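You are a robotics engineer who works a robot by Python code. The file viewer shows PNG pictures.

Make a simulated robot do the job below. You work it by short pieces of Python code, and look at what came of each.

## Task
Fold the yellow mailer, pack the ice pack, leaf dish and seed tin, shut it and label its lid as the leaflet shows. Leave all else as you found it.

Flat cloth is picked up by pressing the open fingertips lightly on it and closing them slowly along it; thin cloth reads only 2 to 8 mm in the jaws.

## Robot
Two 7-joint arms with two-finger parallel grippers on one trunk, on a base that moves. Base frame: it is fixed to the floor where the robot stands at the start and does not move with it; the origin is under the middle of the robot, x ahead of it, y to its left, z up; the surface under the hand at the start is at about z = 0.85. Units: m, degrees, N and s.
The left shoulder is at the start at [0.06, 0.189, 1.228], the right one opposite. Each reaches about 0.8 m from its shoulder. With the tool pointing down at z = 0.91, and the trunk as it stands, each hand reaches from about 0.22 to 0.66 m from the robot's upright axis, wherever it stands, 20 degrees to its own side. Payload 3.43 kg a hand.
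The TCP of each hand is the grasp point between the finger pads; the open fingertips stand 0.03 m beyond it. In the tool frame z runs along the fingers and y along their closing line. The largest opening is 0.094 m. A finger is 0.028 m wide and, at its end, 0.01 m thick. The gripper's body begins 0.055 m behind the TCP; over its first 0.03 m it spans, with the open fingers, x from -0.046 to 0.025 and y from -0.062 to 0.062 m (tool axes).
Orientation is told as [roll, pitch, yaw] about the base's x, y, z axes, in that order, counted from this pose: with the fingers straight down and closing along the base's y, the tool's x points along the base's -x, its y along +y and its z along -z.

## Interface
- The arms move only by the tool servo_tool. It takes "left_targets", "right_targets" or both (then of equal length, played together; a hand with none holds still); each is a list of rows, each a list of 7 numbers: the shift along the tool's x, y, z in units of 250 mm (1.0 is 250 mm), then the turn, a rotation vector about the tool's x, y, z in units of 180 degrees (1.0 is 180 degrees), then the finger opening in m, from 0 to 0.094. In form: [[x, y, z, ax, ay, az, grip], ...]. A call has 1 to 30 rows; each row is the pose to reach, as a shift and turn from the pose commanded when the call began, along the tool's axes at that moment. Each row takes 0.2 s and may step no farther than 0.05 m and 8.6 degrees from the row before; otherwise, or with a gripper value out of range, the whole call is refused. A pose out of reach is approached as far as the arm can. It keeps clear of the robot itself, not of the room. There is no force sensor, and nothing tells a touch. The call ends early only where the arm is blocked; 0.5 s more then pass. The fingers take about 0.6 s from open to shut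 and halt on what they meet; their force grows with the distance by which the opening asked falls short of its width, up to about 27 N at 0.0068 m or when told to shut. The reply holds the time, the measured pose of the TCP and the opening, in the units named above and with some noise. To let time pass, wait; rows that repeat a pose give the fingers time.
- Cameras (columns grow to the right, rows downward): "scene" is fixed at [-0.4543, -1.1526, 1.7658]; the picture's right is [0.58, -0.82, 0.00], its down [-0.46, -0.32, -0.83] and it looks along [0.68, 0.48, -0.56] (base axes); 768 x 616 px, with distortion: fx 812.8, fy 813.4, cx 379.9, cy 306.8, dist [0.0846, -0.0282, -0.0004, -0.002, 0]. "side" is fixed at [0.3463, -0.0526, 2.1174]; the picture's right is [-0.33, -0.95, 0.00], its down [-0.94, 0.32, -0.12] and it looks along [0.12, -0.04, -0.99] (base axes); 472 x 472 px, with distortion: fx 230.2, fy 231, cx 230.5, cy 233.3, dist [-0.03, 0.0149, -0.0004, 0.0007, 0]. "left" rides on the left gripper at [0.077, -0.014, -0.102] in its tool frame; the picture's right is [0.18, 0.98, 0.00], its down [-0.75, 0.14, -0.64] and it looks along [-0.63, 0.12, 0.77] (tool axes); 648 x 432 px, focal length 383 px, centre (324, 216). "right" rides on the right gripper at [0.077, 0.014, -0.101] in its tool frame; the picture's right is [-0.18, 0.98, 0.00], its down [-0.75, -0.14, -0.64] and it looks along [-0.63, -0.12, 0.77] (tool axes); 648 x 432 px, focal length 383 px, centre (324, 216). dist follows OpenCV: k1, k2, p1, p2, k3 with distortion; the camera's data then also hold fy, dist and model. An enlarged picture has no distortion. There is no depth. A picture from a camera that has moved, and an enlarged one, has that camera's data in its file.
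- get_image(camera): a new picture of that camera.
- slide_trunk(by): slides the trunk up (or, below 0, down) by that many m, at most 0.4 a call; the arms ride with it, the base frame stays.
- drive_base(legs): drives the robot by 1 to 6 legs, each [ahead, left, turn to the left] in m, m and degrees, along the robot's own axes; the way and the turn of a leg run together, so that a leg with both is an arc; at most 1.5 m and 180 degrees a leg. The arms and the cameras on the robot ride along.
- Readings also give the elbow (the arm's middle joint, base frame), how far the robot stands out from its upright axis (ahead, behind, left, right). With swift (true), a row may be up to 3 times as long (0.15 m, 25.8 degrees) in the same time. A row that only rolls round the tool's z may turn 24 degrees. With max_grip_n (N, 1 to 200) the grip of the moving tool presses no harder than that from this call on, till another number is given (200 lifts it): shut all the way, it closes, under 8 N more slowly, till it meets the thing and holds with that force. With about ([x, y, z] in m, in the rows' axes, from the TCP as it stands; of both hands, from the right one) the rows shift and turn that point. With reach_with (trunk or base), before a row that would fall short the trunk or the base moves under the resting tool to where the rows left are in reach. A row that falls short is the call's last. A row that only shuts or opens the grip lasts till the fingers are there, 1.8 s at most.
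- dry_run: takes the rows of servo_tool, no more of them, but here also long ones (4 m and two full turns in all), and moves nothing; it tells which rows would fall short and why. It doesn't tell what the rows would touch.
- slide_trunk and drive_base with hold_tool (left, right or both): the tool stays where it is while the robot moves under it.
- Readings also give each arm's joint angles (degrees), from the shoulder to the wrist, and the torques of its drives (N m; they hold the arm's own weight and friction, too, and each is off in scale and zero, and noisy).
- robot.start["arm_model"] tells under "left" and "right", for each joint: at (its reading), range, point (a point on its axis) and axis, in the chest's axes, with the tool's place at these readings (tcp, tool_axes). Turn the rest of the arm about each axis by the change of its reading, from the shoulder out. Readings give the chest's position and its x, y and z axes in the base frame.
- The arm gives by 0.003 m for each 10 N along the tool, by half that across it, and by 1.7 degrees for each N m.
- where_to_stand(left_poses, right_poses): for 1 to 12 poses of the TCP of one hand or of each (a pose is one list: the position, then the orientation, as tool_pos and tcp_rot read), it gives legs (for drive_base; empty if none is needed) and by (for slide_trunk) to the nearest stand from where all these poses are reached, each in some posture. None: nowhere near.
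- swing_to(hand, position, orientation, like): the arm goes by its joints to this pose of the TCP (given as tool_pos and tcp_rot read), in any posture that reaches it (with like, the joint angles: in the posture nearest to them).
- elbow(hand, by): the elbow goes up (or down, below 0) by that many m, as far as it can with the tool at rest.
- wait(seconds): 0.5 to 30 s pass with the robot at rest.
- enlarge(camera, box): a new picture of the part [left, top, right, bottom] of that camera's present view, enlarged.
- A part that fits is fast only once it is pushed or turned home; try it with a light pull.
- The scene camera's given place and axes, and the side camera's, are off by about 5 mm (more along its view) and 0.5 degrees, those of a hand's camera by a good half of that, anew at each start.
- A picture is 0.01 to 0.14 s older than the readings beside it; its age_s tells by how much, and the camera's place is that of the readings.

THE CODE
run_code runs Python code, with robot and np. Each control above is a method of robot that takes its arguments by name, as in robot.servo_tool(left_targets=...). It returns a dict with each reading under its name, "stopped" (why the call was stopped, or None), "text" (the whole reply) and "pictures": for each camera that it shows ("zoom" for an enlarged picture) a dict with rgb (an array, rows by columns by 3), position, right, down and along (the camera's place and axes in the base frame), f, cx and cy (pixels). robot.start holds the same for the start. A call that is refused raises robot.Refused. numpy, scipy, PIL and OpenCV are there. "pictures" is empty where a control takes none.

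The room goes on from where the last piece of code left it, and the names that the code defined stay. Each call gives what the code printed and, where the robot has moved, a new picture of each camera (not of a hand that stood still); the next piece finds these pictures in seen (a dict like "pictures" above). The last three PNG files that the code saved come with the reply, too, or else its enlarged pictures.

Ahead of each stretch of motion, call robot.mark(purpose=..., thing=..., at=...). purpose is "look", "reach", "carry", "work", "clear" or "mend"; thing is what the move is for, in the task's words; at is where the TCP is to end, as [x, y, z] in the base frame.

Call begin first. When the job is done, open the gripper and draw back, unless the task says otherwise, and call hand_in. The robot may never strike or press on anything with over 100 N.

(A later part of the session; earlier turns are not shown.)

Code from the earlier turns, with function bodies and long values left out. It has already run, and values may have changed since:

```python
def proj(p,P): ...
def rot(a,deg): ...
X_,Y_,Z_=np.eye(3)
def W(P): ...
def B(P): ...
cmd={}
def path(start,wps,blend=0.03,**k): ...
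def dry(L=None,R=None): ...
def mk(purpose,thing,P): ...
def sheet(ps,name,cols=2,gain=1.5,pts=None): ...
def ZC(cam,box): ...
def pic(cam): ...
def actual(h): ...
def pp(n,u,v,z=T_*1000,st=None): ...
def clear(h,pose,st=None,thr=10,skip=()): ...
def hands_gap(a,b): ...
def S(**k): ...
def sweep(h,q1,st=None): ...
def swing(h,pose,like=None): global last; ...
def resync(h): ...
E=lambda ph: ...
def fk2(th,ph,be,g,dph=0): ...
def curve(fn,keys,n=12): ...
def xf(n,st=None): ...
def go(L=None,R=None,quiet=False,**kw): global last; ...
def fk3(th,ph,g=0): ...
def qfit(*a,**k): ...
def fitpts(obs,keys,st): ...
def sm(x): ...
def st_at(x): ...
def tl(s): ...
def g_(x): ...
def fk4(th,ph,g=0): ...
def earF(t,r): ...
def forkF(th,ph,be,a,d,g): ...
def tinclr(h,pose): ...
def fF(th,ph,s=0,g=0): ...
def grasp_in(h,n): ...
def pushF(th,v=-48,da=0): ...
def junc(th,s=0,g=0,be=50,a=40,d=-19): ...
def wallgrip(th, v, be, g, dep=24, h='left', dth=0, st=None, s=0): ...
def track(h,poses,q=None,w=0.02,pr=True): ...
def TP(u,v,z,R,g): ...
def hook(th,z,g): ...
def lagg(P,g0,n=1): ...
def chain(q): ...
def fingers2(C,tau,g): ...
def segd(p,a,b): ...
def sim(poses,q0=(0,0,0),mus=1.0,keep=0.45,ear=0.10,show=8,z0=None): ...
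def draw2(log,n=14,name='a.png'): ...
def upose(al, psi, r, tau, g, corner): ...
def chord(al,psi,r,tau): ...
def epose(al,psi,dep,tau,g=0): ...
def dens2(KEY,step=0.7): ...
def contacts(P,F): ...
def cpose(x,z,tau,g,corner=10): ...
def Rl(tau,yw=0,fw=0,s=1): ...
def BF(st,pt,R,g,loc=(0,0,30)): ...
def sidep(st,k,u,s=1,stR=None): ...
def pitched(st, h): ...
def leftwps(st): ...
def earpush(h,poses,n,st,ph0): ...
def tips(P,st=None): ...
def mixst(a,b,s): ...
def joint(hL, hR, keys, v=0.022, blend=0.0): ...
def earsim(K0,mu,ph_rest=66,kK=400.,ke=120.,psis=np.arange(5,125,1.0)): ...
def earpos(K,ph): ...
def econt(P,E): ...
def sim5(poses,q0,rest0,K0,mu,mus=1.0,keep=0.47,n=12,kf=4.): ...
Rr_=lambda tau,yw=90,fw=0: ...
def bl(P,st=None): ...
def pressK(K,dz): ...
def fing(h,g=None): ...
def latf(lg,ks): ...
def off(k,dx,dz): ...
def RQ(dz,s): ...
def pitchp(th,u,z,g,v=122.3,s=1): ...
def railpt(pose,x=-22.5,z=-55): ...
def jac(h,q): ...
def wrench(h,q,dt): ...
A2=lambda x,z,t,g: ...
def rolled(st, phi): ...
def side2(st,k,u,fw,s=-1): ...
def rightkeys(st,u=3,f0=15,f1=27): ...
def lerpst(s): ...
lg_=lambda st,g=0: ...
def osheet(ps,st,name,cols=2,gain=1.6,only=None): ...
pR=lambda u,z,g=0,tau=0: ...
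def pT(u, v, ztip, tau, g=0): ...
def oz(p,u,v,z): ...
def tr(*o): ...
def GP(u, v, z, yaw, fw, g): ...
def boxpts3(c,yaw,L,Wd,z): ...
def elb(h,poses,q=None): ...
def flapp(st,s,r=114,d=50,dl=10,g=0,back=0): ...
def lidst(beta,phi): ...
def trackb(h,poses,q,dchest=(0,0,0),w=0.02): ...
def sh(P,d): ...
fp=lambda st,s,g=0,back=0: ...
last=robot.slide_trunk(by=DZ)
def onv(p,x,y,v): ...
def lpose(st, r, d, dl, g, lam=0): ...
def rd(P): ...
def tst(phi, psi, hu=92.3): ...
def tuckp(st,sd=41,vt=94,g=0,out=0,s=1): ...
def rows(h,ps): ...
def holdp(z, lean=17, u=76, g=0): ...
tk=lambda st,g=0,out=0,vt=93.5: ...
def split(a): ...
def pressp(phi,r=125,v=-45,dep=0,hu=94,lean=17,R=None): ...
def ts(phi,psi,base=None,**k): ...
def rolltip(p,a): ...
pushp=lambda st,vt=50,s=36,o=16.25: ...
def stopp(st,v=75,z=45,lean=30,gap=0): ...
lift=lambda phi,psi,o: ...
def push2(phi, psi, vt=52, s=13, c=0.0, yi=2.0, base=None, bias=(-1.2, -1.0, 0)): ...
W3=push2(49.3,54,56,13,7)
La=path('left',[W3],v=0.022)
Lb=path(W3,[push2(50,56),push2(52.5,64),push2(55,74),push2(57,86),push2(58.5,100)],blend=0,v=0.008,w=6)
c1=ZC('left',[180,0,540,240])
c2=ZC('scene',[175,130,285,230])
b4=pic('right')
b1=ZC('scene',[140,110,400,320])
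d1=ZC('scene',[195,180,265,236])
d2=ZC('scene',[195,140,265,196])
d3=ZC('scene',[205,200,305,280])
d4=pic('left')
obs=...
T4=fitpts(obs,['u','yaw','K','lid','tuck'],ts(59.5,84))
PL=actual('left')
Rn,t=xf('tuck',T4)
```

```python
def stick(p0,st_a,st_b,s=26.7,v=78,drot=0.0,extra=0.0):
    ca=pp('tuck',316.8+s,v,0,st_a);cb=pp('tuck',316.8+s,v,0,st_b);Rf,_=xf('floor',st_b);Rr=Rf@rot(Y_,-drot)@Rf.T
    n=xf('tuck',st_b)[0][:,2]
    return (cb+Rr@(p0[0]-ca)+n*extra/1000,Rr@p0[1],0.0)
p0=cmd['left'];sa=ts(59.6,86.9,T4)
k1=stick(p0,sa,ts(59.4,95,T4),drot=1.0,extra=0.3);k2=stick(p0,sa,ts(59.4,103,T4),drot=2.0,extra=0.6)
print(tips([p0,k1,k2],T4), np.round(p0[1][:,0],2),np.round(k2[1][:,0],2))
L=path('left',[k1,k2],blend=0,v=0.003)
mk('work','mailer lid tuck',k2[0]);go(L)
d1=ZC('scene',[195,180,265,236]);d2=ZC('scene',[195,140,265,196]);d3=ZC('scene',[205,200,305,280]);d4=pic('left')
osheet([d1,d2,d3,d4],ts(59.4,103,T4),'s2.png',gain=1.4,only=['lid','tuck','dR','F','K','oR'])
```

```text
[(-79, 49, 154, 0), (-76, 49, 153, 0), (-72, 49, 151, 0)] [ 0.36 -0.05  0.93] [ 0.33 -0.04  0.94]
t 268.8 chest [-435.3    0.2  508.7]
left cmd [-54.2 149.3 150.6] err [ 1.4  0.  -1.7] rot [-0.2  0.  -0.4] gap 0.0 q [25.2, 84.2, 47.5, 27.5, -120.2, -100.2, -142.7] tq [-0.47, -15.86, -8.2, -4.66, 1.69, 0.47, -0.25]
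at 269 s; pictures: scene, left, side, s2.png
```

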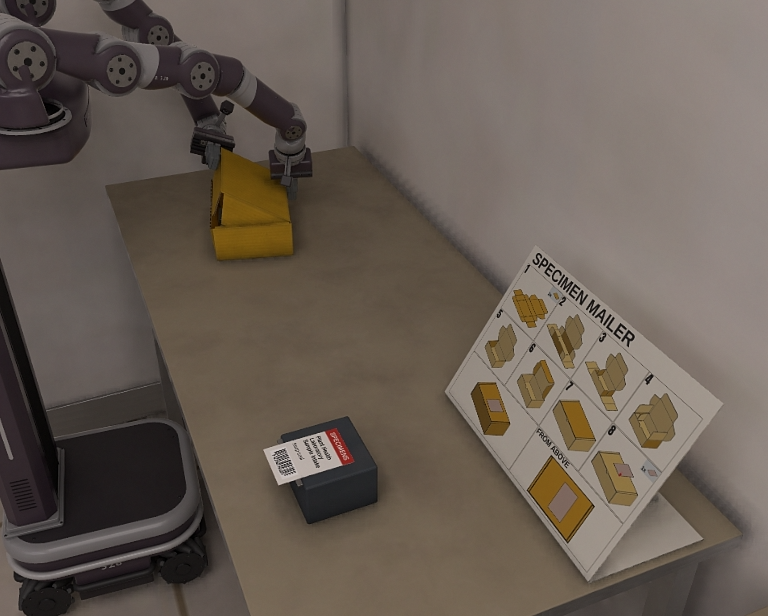

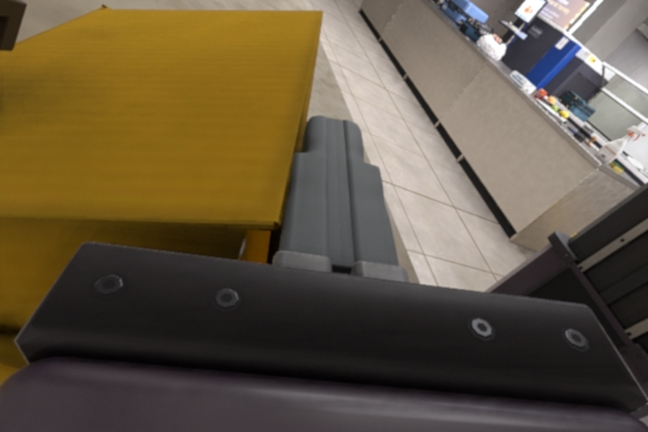

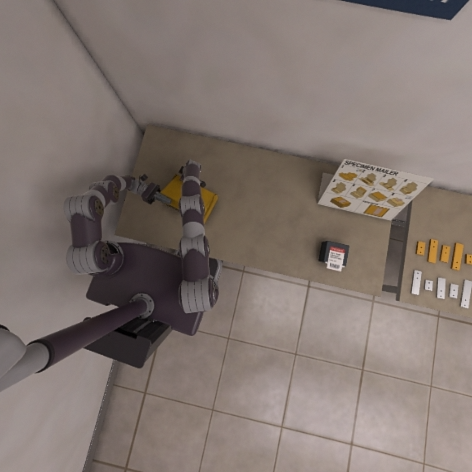

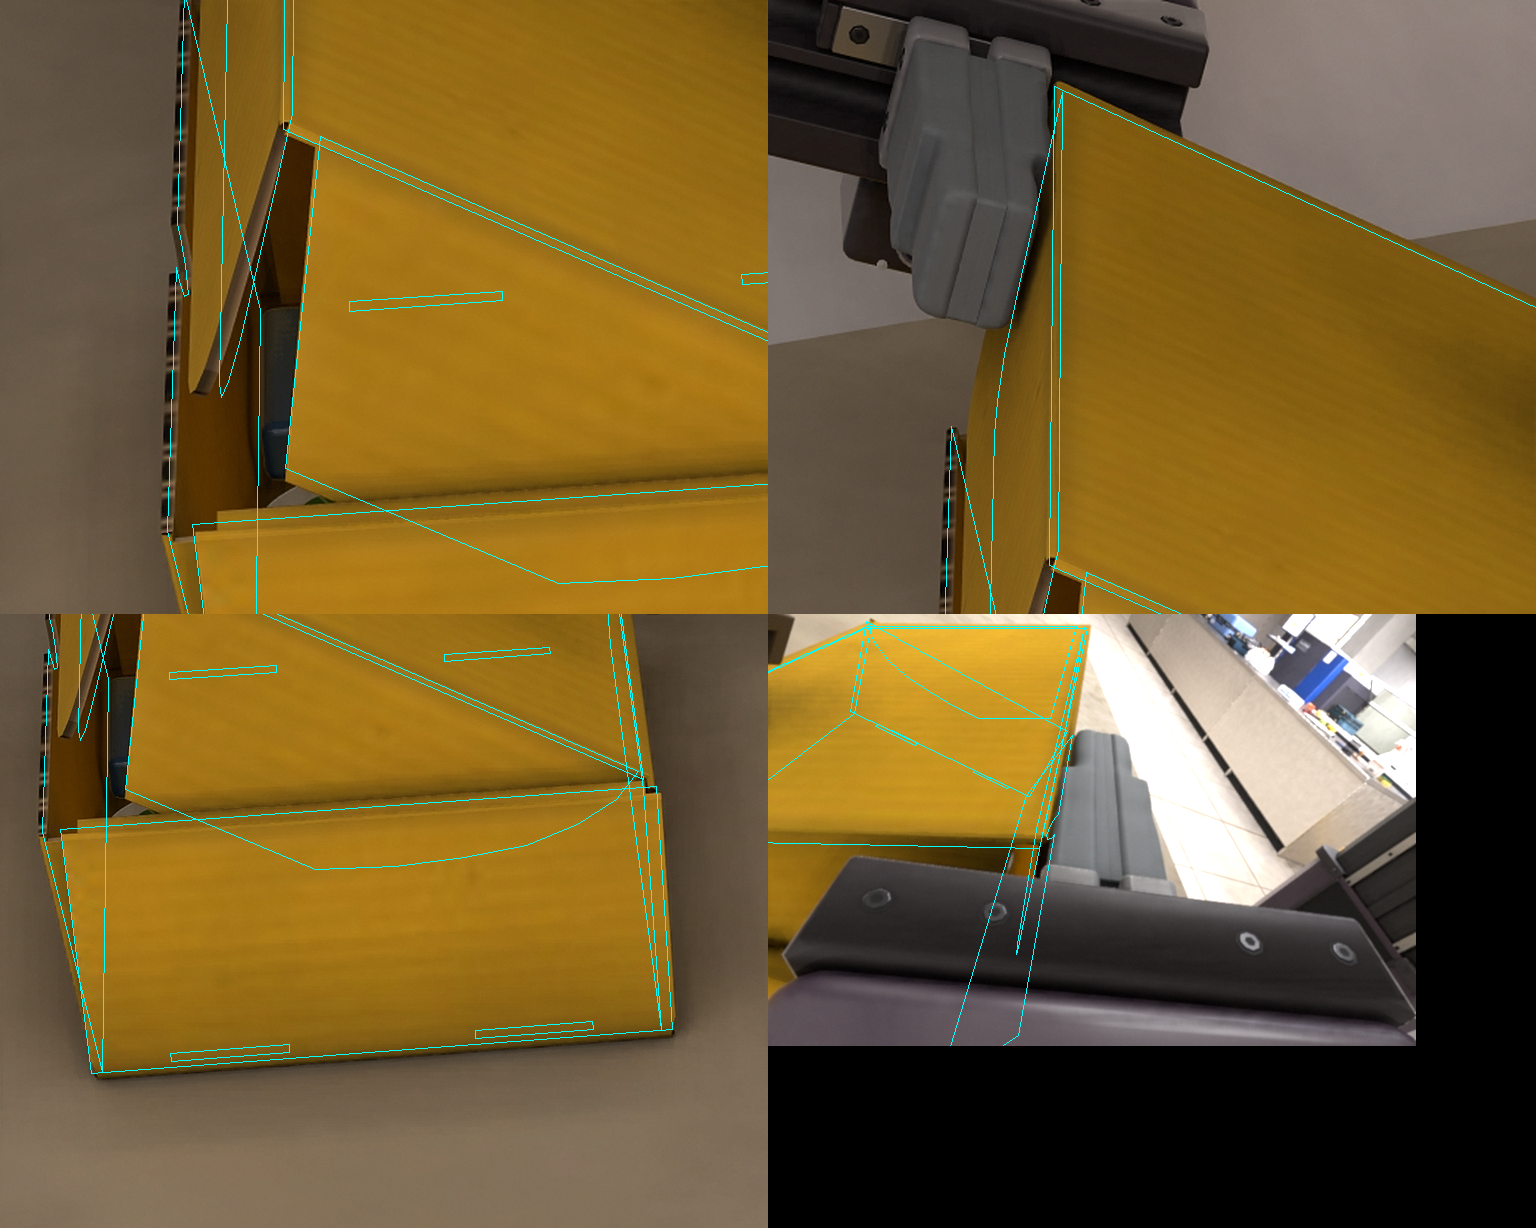

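```python
obs=[(d1,(287,126),'lid',(316.8,-114.5,1.25)),(d2,(1059-768,86),'lid',(316.8,114.5,1.25)),(d2,(1053-768,561),'lid',(316.8,-114.5,1.25)),
(d4,(1046-768,839-614),'lid',(316.8,114.5,1.25)),(d4,(1088-768,627-614),'lid',(316.8,-114.5,1.25)),
(d1,(286,481),'dR',(285.3,-181.6,0)),(d3,(651,789-614),'K',(158.2,-122,1.25)),(d3,(674,1034-614),'floor',(82.2,-124.5,0)),(d3,(96,1078-614),'floor',(-82.2,-124.5,0)),
(d1,(189,375),'tuck',(386.3,-88,0)),(d1,(167,536),'F',(-158.2,-122,1.25)),(d2,(968-768,425),'tuck',(386.3,88,0)),(d2,(952-768,430),'F',(-158.2,122,1.25))]
T5=fitpts(obs,['u','yaw','K','lid','tuck','F'],ts(59.5,100,T4))
for p,px,n,uv in obs: print(n,np.round(proj(p,W(pp(n,*uv,st=T5)))[0]-px,1))
ph5=T5['lid']+T5['K']-90;print('phi',ph5)
def marg(phi,psi,b):
    st=ts(phi,psi,b);c=pp('tuck',386.3,0,0,st);Rn,t=xf('F',st);q=Rn.T@(c-t)*1000
    return np.round([q[2]-2.5,q[0]+158.2],1)
for a,b in ((ph5,T5['tuck']),(62,101),(63,102),(64,103),(65,103),(66,102),(68,101),(72,99),(77,97.5)): print(a,b,'gap to inner face, depth',marg(a,b,T5))
PL=actual('left');print('act-cmd',np.round((PL-cmd['left'][0])*1000,1))
Rn,t=xf('tuck',T5)
for q in ([-14,-15,5],[14,-15,5],[-14,-17,-25],[14,-17,-25]):
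    print(q,np.round(Rn.T@(PL+cmd['left'][1]@np.array(q)/1000-t)*1000-[316.8,0,0],1))
```

```text
{'u': 7.5, 'yaw': -8.5, 'K': 90.3, 'lid': 59.3, 'tuck': 99.6, 'F': 84.5} rms 3.1
lid [-1.5 -2.4]
lid [-3.2 -4.9]
lid [-1.2 -1.3]
lid [-6.1  6. ]
lid [-0.8 -0.9]
dR [ 4.1 -5.1]
K [-0.4 -0.5]
floor [1.4 2.6]
floor [-1.9  3. ]
tuck [0.3 2.4]
F [ 0.4 -5.5]
tuck [-2.1  3.7]
F [-1.9 -2.9]
phi 59.54380184421788
59.54380184421788 99.57076876666804 gap to inner face, depth [  5.6 -14.5]
62 101 gap to inner face, depth [ 6.  -6.9]
63 102 gap to inner face, depth [ 6.8 -3.7]
64 103 gap to inner face, depth [ 7.6 -0.5]
65 103 gap to inner face, depth [7.4 2.3]
66 102 gap to inner face, depth [6.  4.7]
68 101 gap to inner face, depth [4.5 9.9]
72 99 gap to inner face, depth [ 2.2 20.5]
77 97.5 gap to inner face, depth [ 1.4 34.4]
act-cmd [-0.4 -0.3 -0.4]
[-14, -15, 5] [27.2 74.5  2.5]
[14, -15, 5] [-0.8 74.6  1.8]
[-14, -17, -25] [ 27.4 104.5   3. ]
[14, -17, -25] [ -0.6 104.7   2.3]
at 269 s; pictures: none, as the robot has not moved
```

```python
p5=cmd['left'];s5=ts(ph5,T5['tuck'],T5);a5=ph5+T5['tuck']
kk=lambda a,b:stick(p5,s5,ts(a,b,T5),s=27.2,drot=a+b-a5+0.5)
K_=[kk(61.5,101.3),kk(64,102.3),kk(66.5,101.8),kk(69,101)]
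print(tips(K_,T5))
L=path('left',K_,blend=0,v=0.005)
mk('work','mailer lid',K_[-1][0]);go(L)
d1=ZC('scene',[195,180,265,236]);d2=ZC('scene',[195,145,265,201]);d3=ZC('scene',[195,160,315,256]);d4=pic('left')
osheet([d1,d2,d3,d4],ts(69,101,T5),'s2.png',gain=1.4,only=['lid','tuck','dR','F','K','oR'])
```

```text
[(-75, 49, 145, 0), (-78, 49, 138, 0), (-80, 49, 131, 0), (-82, 49, 124, 0)]
t 270.6 chest [-434.9    0.3  508.6]
left cmd [-63.7 150.7 123.8] err [ 0.2 -0.1  0.4] rot [-0.2  0.3 -0.3] gap 0.0 q [26.2, 91.7, 45.0, 22.1, -120.6, -101.2, -153.5] tq [-0.67, -14.91, -6.67, -3.9, 1.23, -0.08, -0.21]
at 271 s; pictures: scene, left, side, s2.png
```

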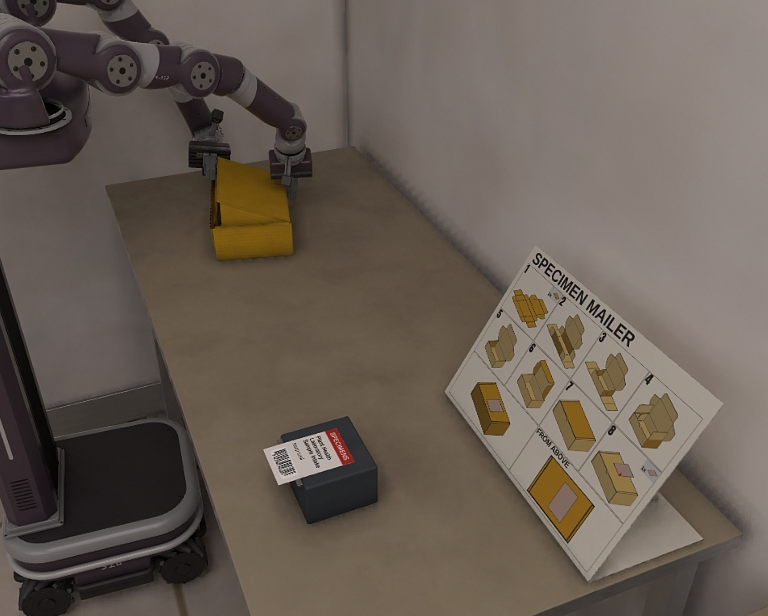

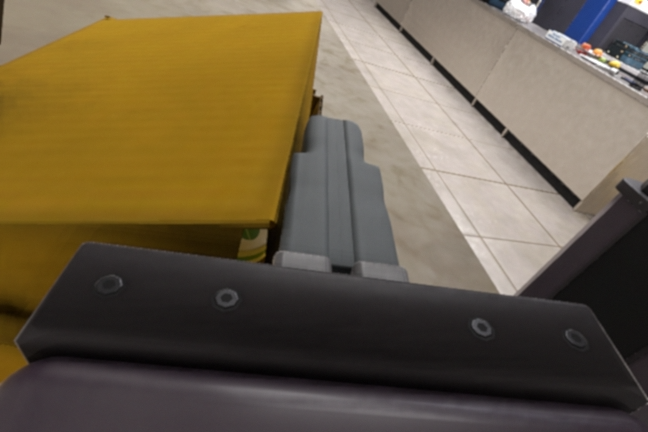

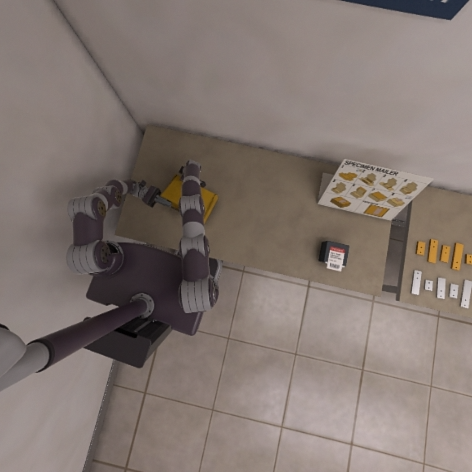

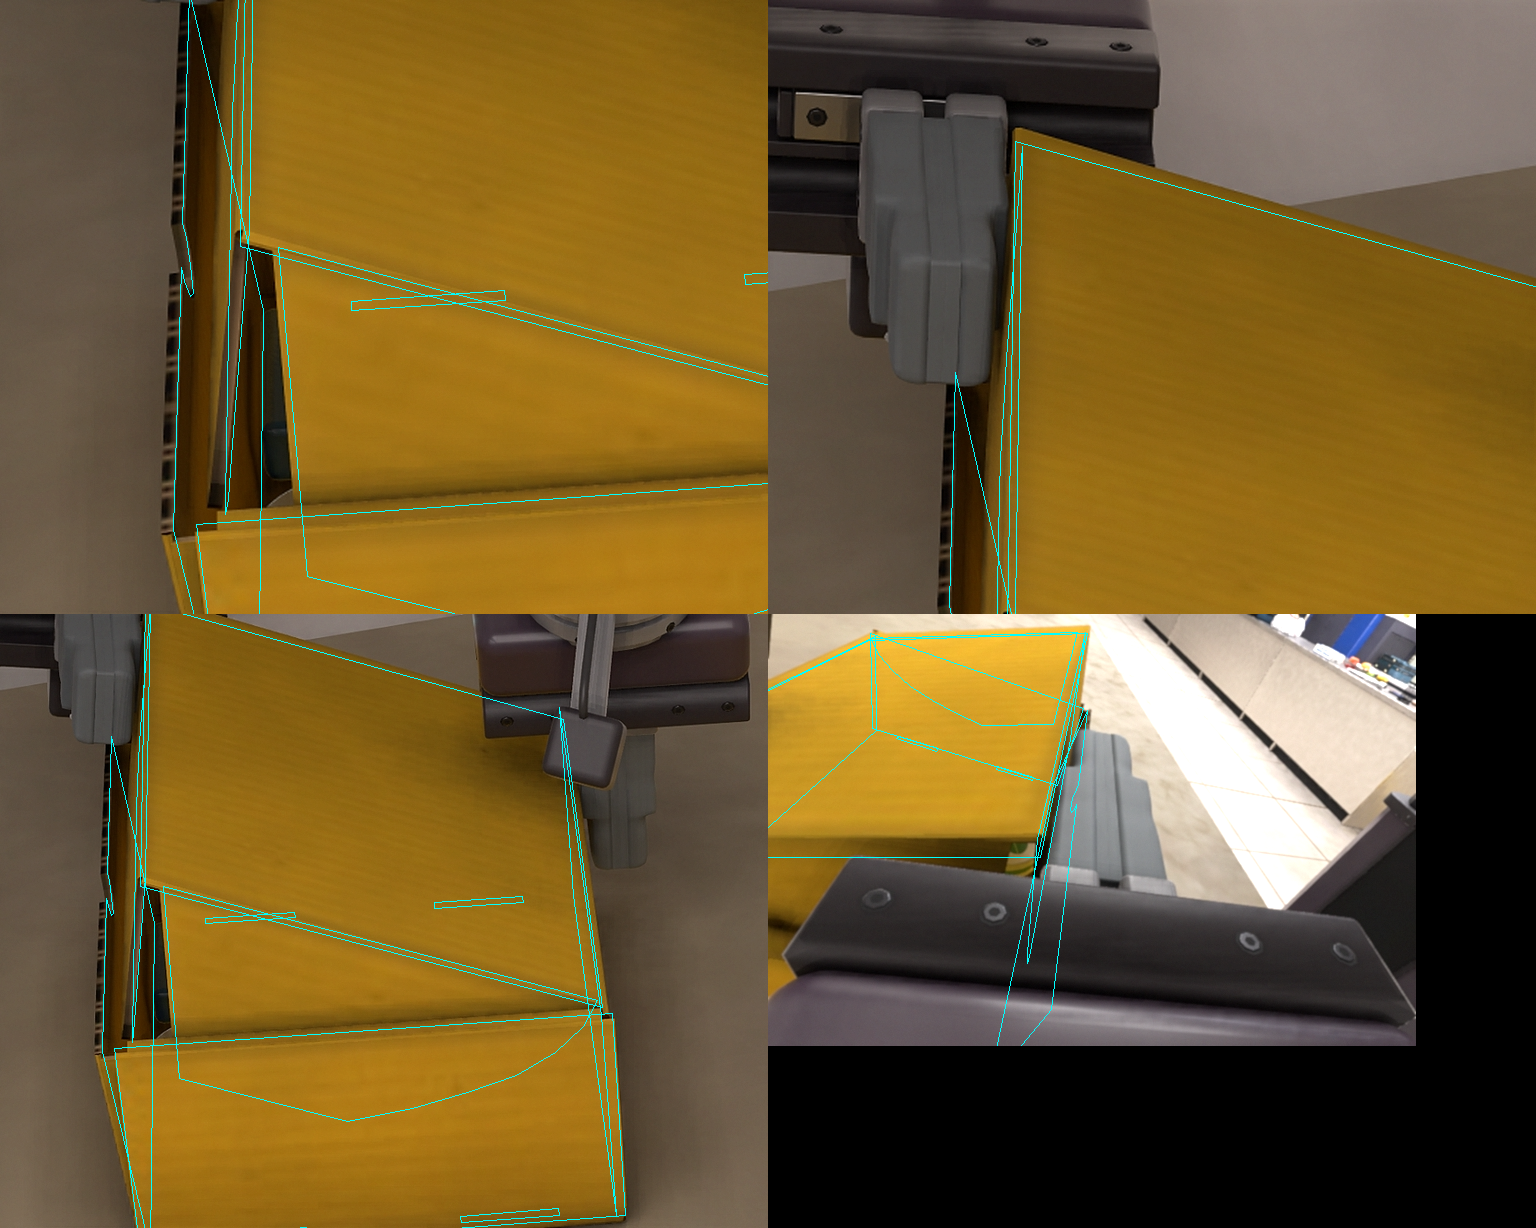

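```python
K1=[kk(73,99.3),kk(77.3,97.8)]
q2=lambda phi,psi,**k:push2(phi,psi,vt=49,base=T5,bias=(0,0,0),**k)
print(tips([K1[-1],q2(77.3,99.5,s=13,c=-2.5)],T5))
K2=[q2(77,88,s=10,c=0),q2(77,65,s=4,c=0,yi=7),q2(77.5,35,s=-2,c=0,yi=15),q2(78.5,10,s=-8,c=0,yi=22),q2(81,0,s=-12,c=0,yi=25)]
L=path('left',K1,blend=0,v=0.008)[:-1]+[K1[-1]]+path(K1[-1],K2,blend=0,v=0.008,w=8)
for p in L[3:]: print(tips([p],T5),clear('left',p,ts(77,97.5,T5),6),round(hands_gap(p,cmd['right'])))
pe=q2(91,0,s=-12,c=0,yi=25);print(clear('left',pe,ts(91,91,T5),12),round(hands_gap(pe,cmd['right'])))
track('left',K1+K2+[pe]);dry(L)
```

```text
[(-88, 49, 101, 0), (-88, 49, 101, 0)]
[(-88, 49, 101, 0)] ['f-/lid 0', 'f-/tuck 0', 'f-/oL 5', 'f-/sL 4', 'f-/iL 6'] 100
[(-89, 49, 104, 0)] ['f-/lid 0', 'f-/tuck 0', 'f-/sL 6'] 100
[(-91, 49, 108, 0)] ['f-/lid 2', 'f-/tuck 1'] 99
[(-90, 49, 112, 0)] ['f-/lid 1', 'f-/tuck 0'] 100
[(-88, 49, 115, 0)] ['f-/lid 0', 'f-/tuck 1'] 102
[(-87, 49, 119, 0)] ['f-/lid 1', 'f-/tuck 2'] 104
[(-84, 49, 120, 0)] ['f-/lid 1', 'f-/tuck 1'] 98
[(-82, 49, 121, 0)] ['f-/lid 0', 'f-/tuck 0'] 93
[(-79, 49, 122, 0)] ['f-/lid 0', 'f-/tuck 0'] 89
[(-77, 49, 123, 0)] ['f-/lid 0', 'f-/tuck 0'] 87
[(-74, 49, 122, 0)] ['f+/lid 6', 'f-/lid 0', 'f-/tuck 0'] 82
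[(-71, 49, 121, 0)] ['f+/lid 5', 'f+/tuck 6', 'f-/lid 0', 'f-/tuck 0'] 76
[(-68, 49, 120, 0)] ['f+/lid 4', 'f+/tuck 6', 'f-/lid 0', 'f-/tuck 0'] 71
[(-65, 49, 114, 0)] ['f+/lid 0', 'f+/tuck 1', 'f-/lid 0', 'f-/tuck 0'] 67
[(-63, 49, 111, 0)] ['f+/lid 0', 'f+/tuck 0', 'f-/lid 0', 'f-/tuck 0'] 66
['f+/F 9', 'f+/lid 8', 'f+/tuck 9', 'f-/F 6', 'f-/lid 0', 'f-/tuck 0'] 68
[  26   96   42   20 -121 -101 -155] 0.0
[  27  101   39   18 -121 -102 -158] 0.0
[  27   97   41   22 -122 -101 -147] 0.0
[  27   86   46   32 -121  -94 -129] 0.0
[  26   75   48   43 -121  -83 -101] 0.0
[  22   72   44   47 -125  -77  -74] 0.0
[  20   74   41   46 -128  -76  -64] 0.0
[  21   77   44   43 -125  -74  -76] 0.0
dry 18 rows: every row is in reach
at 271 s; pictures: scene, side
```

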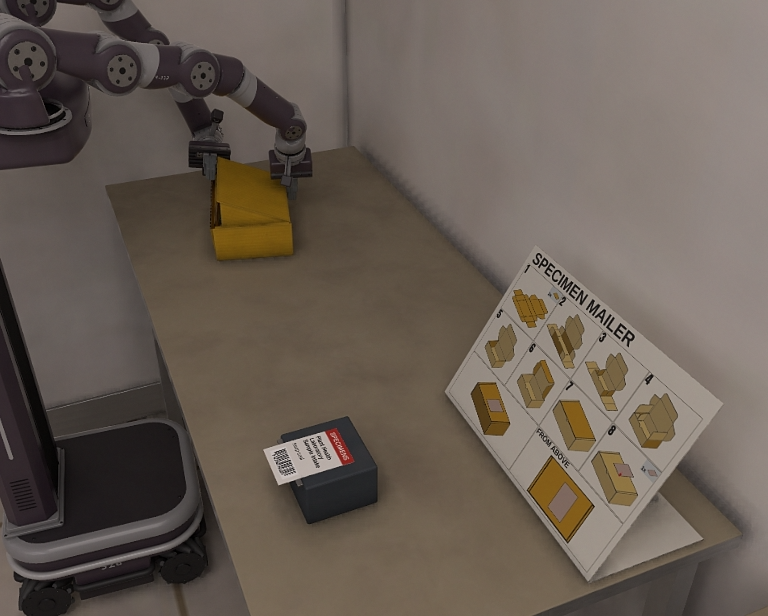

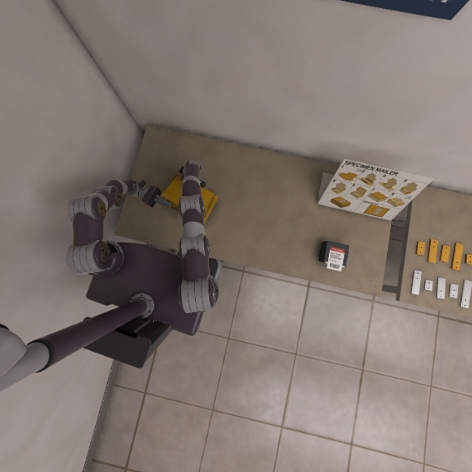

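```python
K2=[q2(77,88,s=10,c=0.5),q2(77,65,s=4,c=1,yi=7),q2(77.5,35,s=-2,c=1,yi=15),q2(78.5,10,s=-8,c=0.5,yi=22),q2(81,0,s=-13,c=0,yi=25),q2(85,0,s=-15,c=0,yi=25)]
L=path('left',K1,blend=0,v=0.008)+path(K1[-1],K2,blend=0,v=0.007,w=8)
mk('work','mailer lid',L[-1][0]);go(L)
d1=ZC('scene',[195,180,265,236]);d2=ZC('scene',[195,145,265,201]);d3=ZC('scene',[195,160,315,256]);d4=pic('left')
osheet([d1,d2,d3,d4],ts(85,94,T5),'s2.png',gain=1.4,only=['lid','F','K','oR'])
```

```text
t 274.9 chest [-434.6    0.1  508.6]
left cmd [-41.7 144.5 113.1] err [1.7 0.8 0.1] rot [-0.2  0.2 -0. ] gap 0.0 q [20.4, 75.0, 42.4, 44.3, -126.8, -75.5, -68.5] tq [-0.12, -14.83, -6.64, -2.68, -0.12, -0.29, -0.21]
at 275 s; pictures: scene, left, side, s2.png
```

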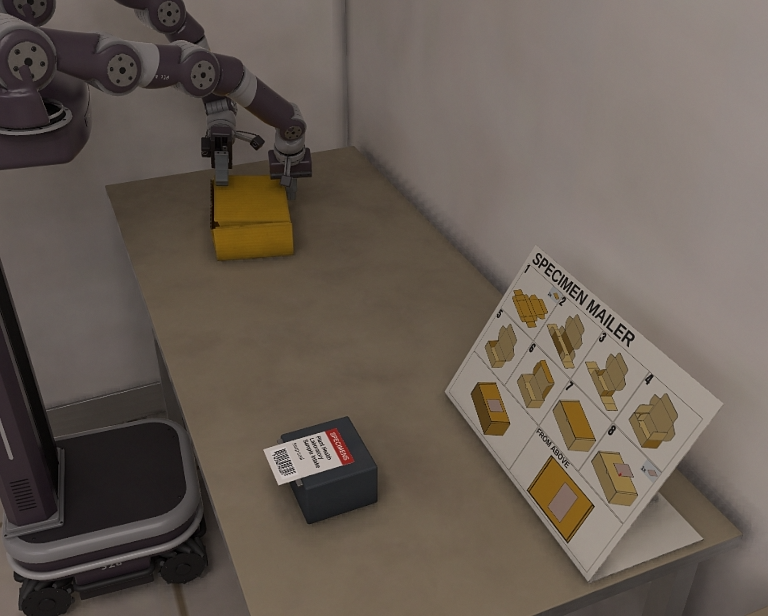

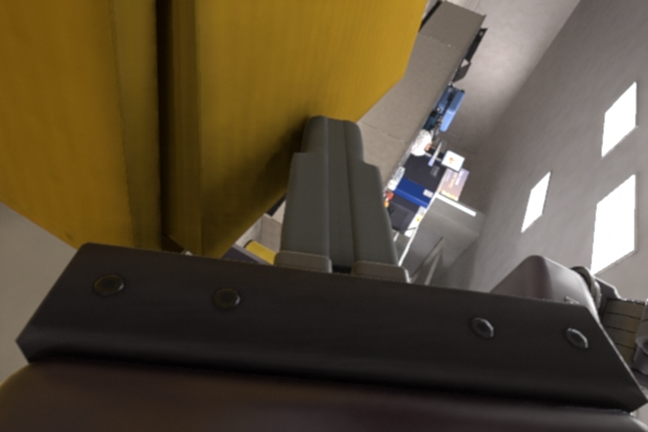

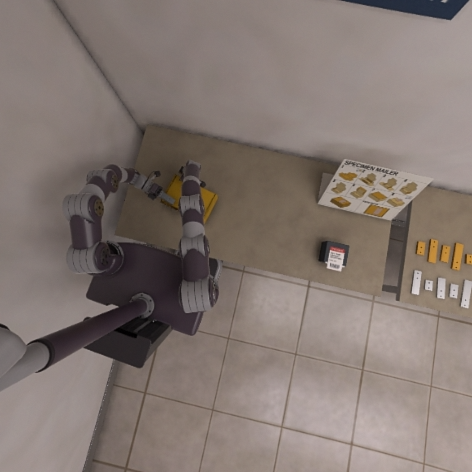

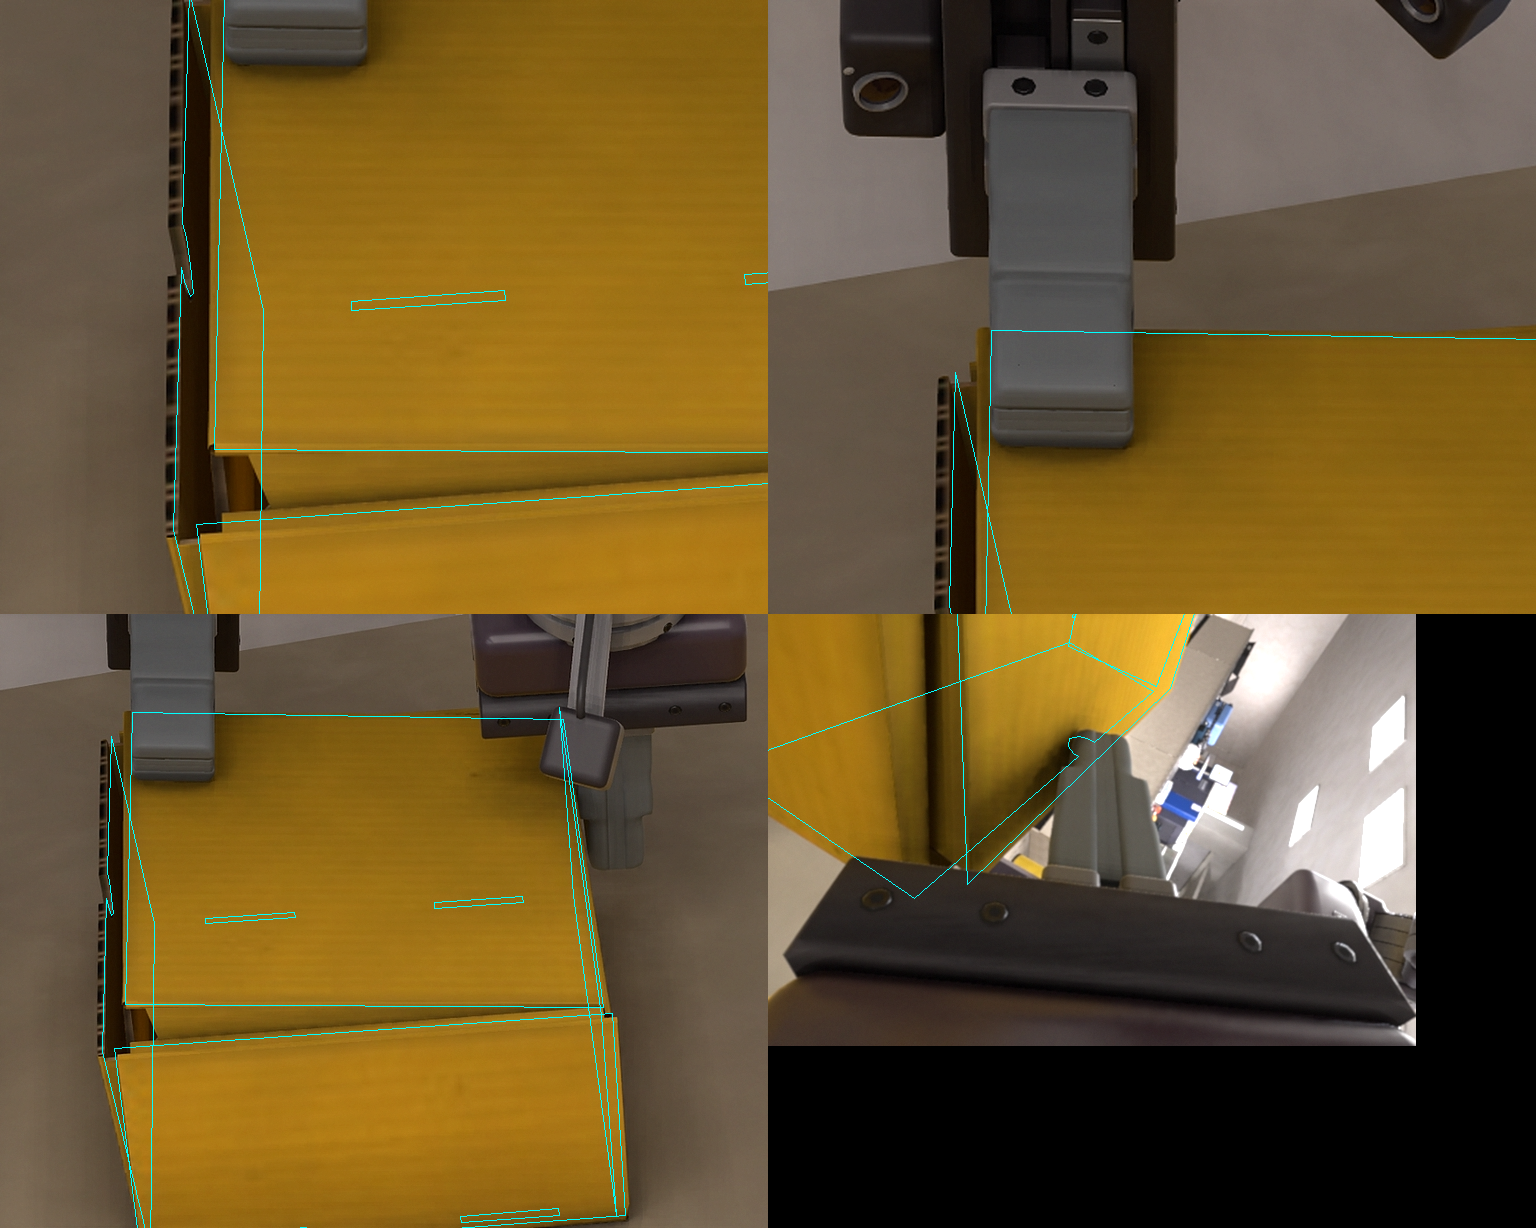

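```python
tq0=np.array(last['left_joint torques'])
pe=q2(91.5,0,s=-15,c=0,yi=25)
L=path('left',[q2(88,0,s=-15,yi=25),pe],blend=0,v=0.005)
mk('work','mailer lid',pe[0]);go(L)
print(wrench('left',last['left_joint angles'],np.array(last['left_joint torques'])-tq0))
d1=ZC('scene',[195,185,265,241]);d2=ZC('scene',[195,150,265,206]);d3=ZC('scene',[195,165,315,261]);d4=pic('left')
osheet([d1,d2,d3,d4],ts(91.5,90,T5),'s2.png',gain=1.4,only=['lid'])
```

```text
t 276.2 chest [-435.3   -0.8  509.5]
left cmd [-44.6 144.9  96.9] err [2.1 1.7 9. ] rot [-1.6  0.2 -0.2] gap 0.0 q [21.6, 76.6, 45.4, 39.8, -125.0, -76.6, -75.5] tq [1.25, -5.85, -3.75, -3.74, -1.45, 6.4, -0.36]
(array([-5.7, -4.7, 38.7]), array([ 0.91, -0.12,  0.45]), array([ 0.  , -0.03,  0.12, -0.13, -0.01, -0.03,  0.04]))
at 276 s; pictures: scene, left, side, s2.png
```

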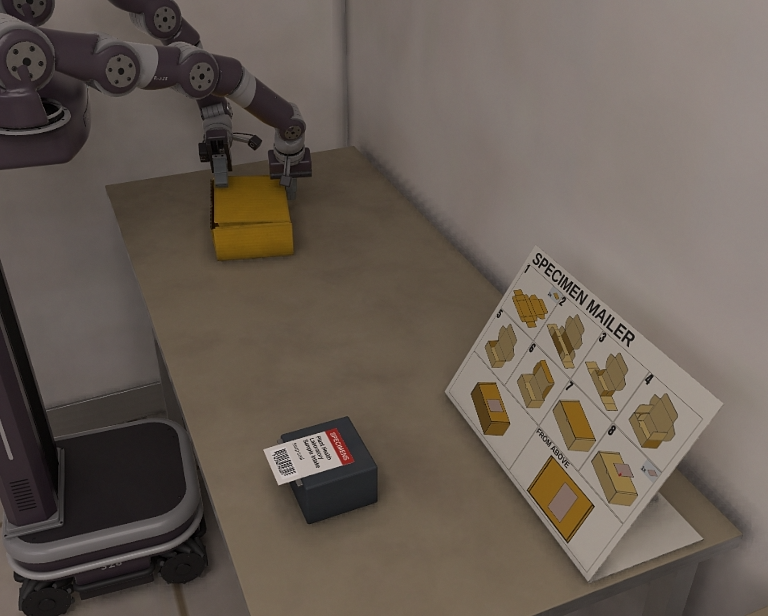

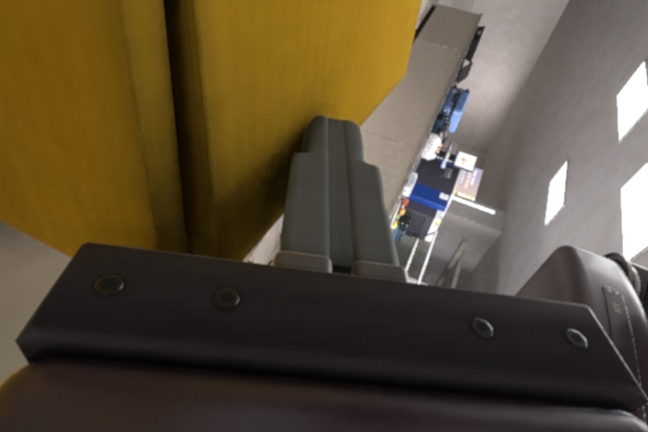

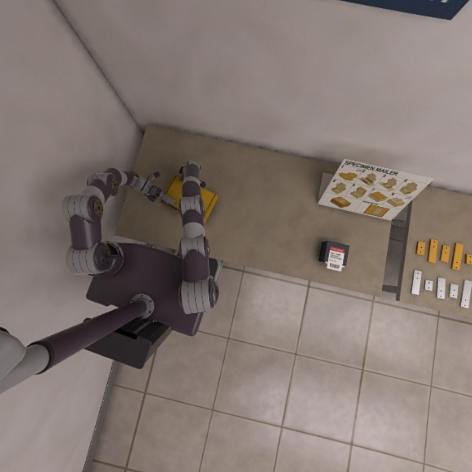

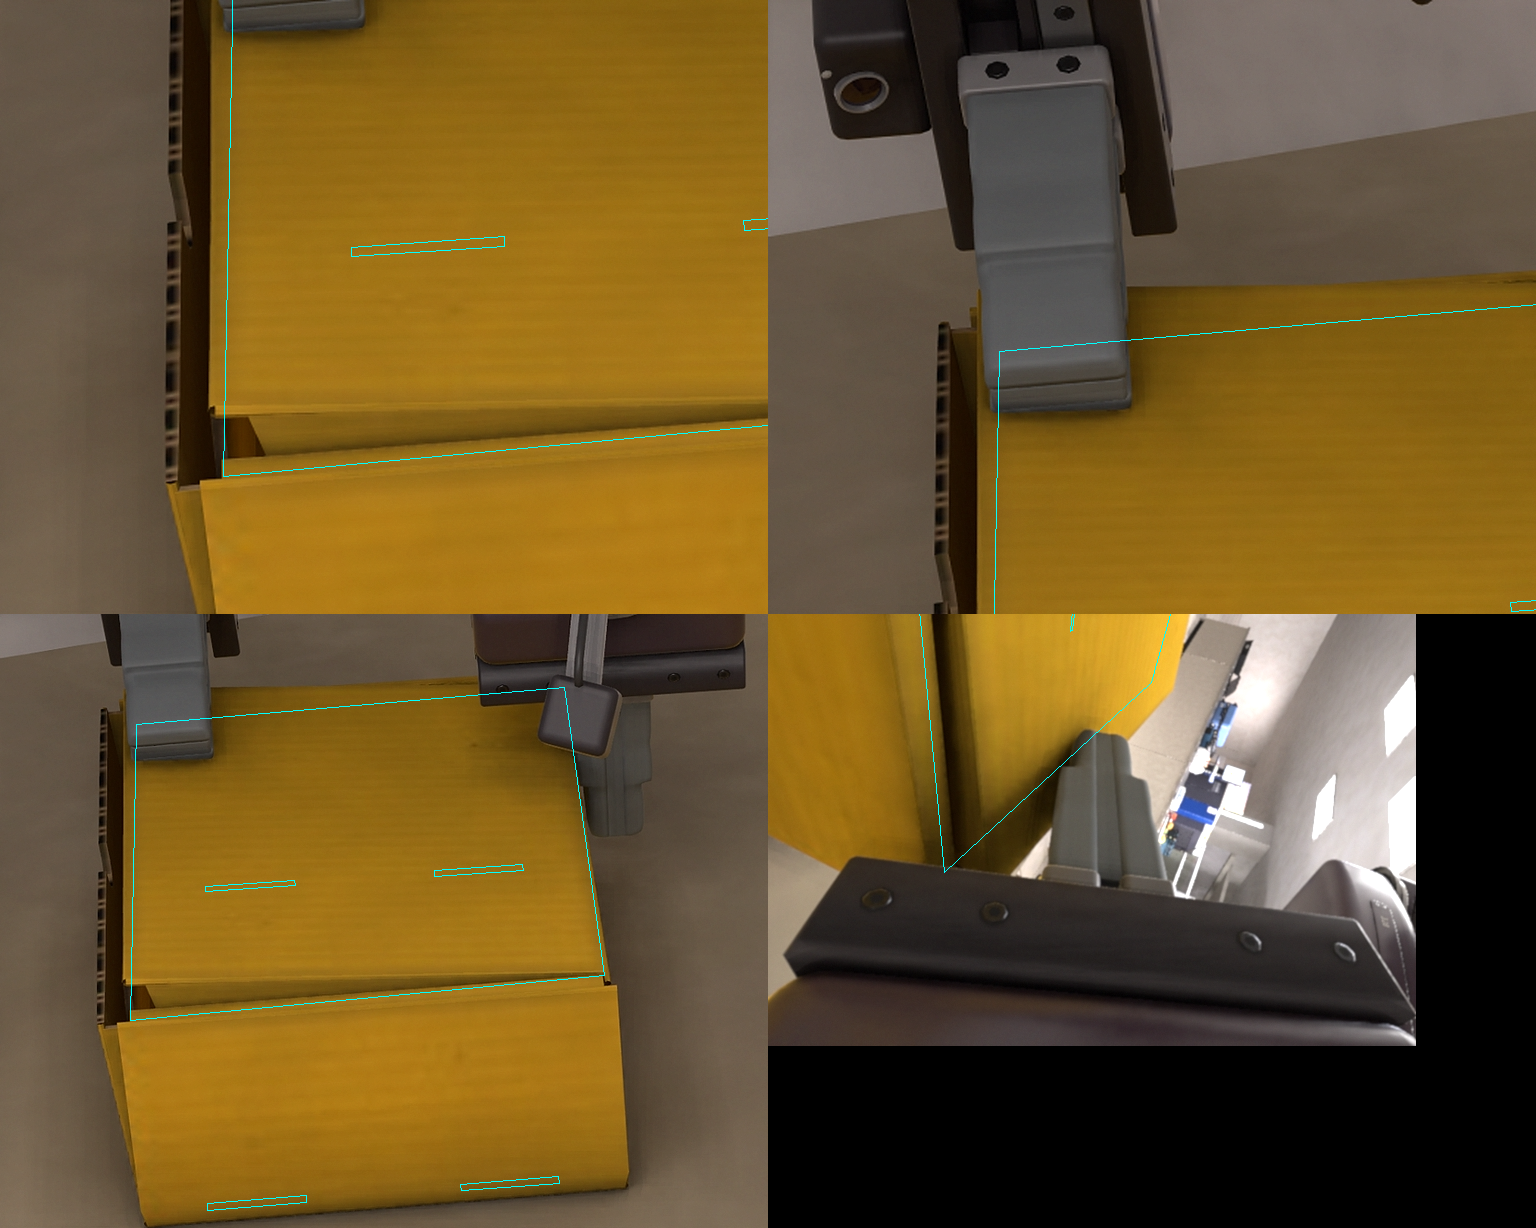

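```python
tqb=np.array(last['left_joint torques']);blk=(d1,d2,d3,d4)
pe=q2(85,0,s=-15,c=0,yi=25)
mk('mend','mailer lid',pe[0]);go(path('left',[pe],v=0.01))
print(wrench('left',last['left_joint angles'],np.array(last['left_joint torques'])-tq0))
e1=ZC('scene',[195,185,265,241]);e3=ZC('scene',[195,165,315,261]);e4=pic('left');e5=ZC('side',[150,165,230,245])
sheet([e1,e3,e4,e5],'s1.png',gain=1.6)
import types
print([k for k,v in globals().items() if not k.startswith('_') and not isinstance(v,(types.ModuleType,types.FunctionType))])
```

```text
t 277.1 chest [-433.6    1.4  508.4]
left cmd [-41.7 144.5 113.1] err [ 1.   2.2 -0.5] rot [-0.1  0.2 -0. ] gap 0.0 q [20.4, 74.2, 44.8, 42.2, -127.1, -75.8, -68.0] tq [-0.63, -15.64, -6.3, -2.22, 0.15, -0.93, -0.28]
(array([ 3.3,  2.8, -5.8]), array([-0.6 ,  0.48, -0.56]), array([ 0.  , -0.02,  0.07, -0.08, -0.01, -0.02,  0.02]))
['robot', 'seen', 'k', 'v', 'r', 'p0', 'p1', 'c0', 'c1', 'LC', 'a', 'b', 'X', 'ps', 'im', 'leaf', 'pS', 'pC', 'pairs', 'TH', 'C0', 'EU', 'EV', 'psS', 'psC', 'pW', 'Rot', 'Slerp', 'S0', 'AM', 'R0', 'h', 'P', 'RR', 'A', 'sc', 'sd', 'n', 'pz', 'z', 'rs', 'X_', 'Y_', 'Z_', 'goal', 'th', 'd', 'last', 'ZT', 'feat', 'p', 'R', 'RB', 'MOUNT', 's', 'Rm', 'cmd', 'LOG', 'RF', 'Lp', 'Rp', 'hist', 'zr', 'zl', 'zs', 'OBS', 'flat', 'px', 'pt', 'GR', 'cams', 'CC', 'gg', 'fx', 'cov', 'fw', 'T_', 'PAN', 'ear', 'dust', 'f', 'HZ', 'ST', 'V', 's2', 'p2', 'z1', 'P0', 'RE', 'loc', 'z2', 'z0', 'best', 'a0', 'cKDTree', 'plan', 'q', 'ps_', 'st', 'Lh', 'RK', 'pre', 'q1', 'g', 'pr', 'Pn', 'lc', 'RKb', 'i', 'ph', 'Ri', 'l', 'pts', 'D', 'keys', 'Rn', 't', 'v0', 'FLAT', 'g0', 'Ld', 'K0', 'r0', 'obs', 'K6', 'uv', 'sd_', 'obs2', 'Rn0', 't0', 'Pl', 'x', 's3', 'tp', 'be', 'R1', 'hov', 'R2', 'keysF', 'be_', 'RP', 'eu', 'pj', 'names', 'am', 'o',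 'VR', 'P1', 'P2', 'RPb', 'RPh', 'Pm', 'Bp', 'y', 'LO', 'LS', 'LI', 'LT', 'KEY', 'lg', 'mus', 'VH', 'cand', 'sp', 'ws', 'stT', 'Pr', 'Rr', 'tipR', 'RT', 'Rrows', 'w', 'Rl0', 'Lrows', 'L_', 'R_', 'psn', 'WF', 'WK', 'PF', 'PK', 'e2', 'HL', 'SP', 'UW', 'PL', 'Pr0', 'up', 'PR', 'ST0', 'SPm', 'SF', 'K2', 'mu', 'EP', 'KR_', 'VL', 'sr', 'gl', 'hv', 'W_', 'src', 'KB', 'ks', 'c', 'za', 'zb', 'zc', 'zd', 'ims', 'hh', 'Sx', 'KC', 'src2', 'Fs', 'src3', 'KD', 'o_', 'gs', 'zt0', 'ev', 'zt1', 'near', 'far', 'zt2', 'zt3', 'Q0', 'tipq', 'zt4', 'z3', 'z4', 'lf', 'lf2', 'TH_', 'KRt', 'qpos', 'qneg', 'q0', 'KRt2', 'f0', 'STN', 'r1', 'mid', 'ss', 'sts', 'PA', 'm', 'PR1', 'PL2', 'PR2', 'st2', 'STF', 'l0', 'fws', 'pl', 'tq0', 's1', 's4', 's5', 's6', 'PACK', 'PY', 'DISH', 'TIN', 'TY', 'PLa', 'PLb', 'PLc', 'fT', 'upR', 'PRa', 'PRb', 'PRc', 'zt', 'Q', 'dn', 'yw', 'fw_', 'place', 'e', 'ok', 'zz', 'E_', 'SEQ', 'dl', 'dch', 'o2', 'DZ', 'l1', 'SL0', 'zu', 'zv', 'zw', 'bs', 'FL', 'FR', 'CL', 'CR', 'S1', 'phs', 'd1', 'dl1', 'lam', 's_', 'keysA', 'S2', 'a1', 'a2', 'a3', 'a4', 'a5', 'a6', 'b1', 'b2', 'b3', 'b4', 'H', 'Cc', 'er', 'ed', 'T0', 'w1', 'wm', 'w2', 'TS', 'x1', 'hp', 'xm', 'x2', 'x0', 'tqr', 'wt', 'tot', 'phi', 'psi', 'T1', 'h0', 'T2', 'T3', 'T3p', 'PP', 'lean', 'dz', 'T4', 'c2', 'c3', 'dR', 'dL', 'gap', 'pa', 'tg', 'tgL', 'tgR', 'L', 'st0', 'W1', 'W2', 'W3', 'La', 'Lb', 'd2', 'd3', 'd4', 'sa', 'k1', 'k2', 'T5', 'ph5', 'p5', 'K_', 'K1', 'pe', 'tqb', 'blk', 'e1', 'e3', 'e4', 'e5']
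at 277 s; pictures: scene, left, side, s1.png
```

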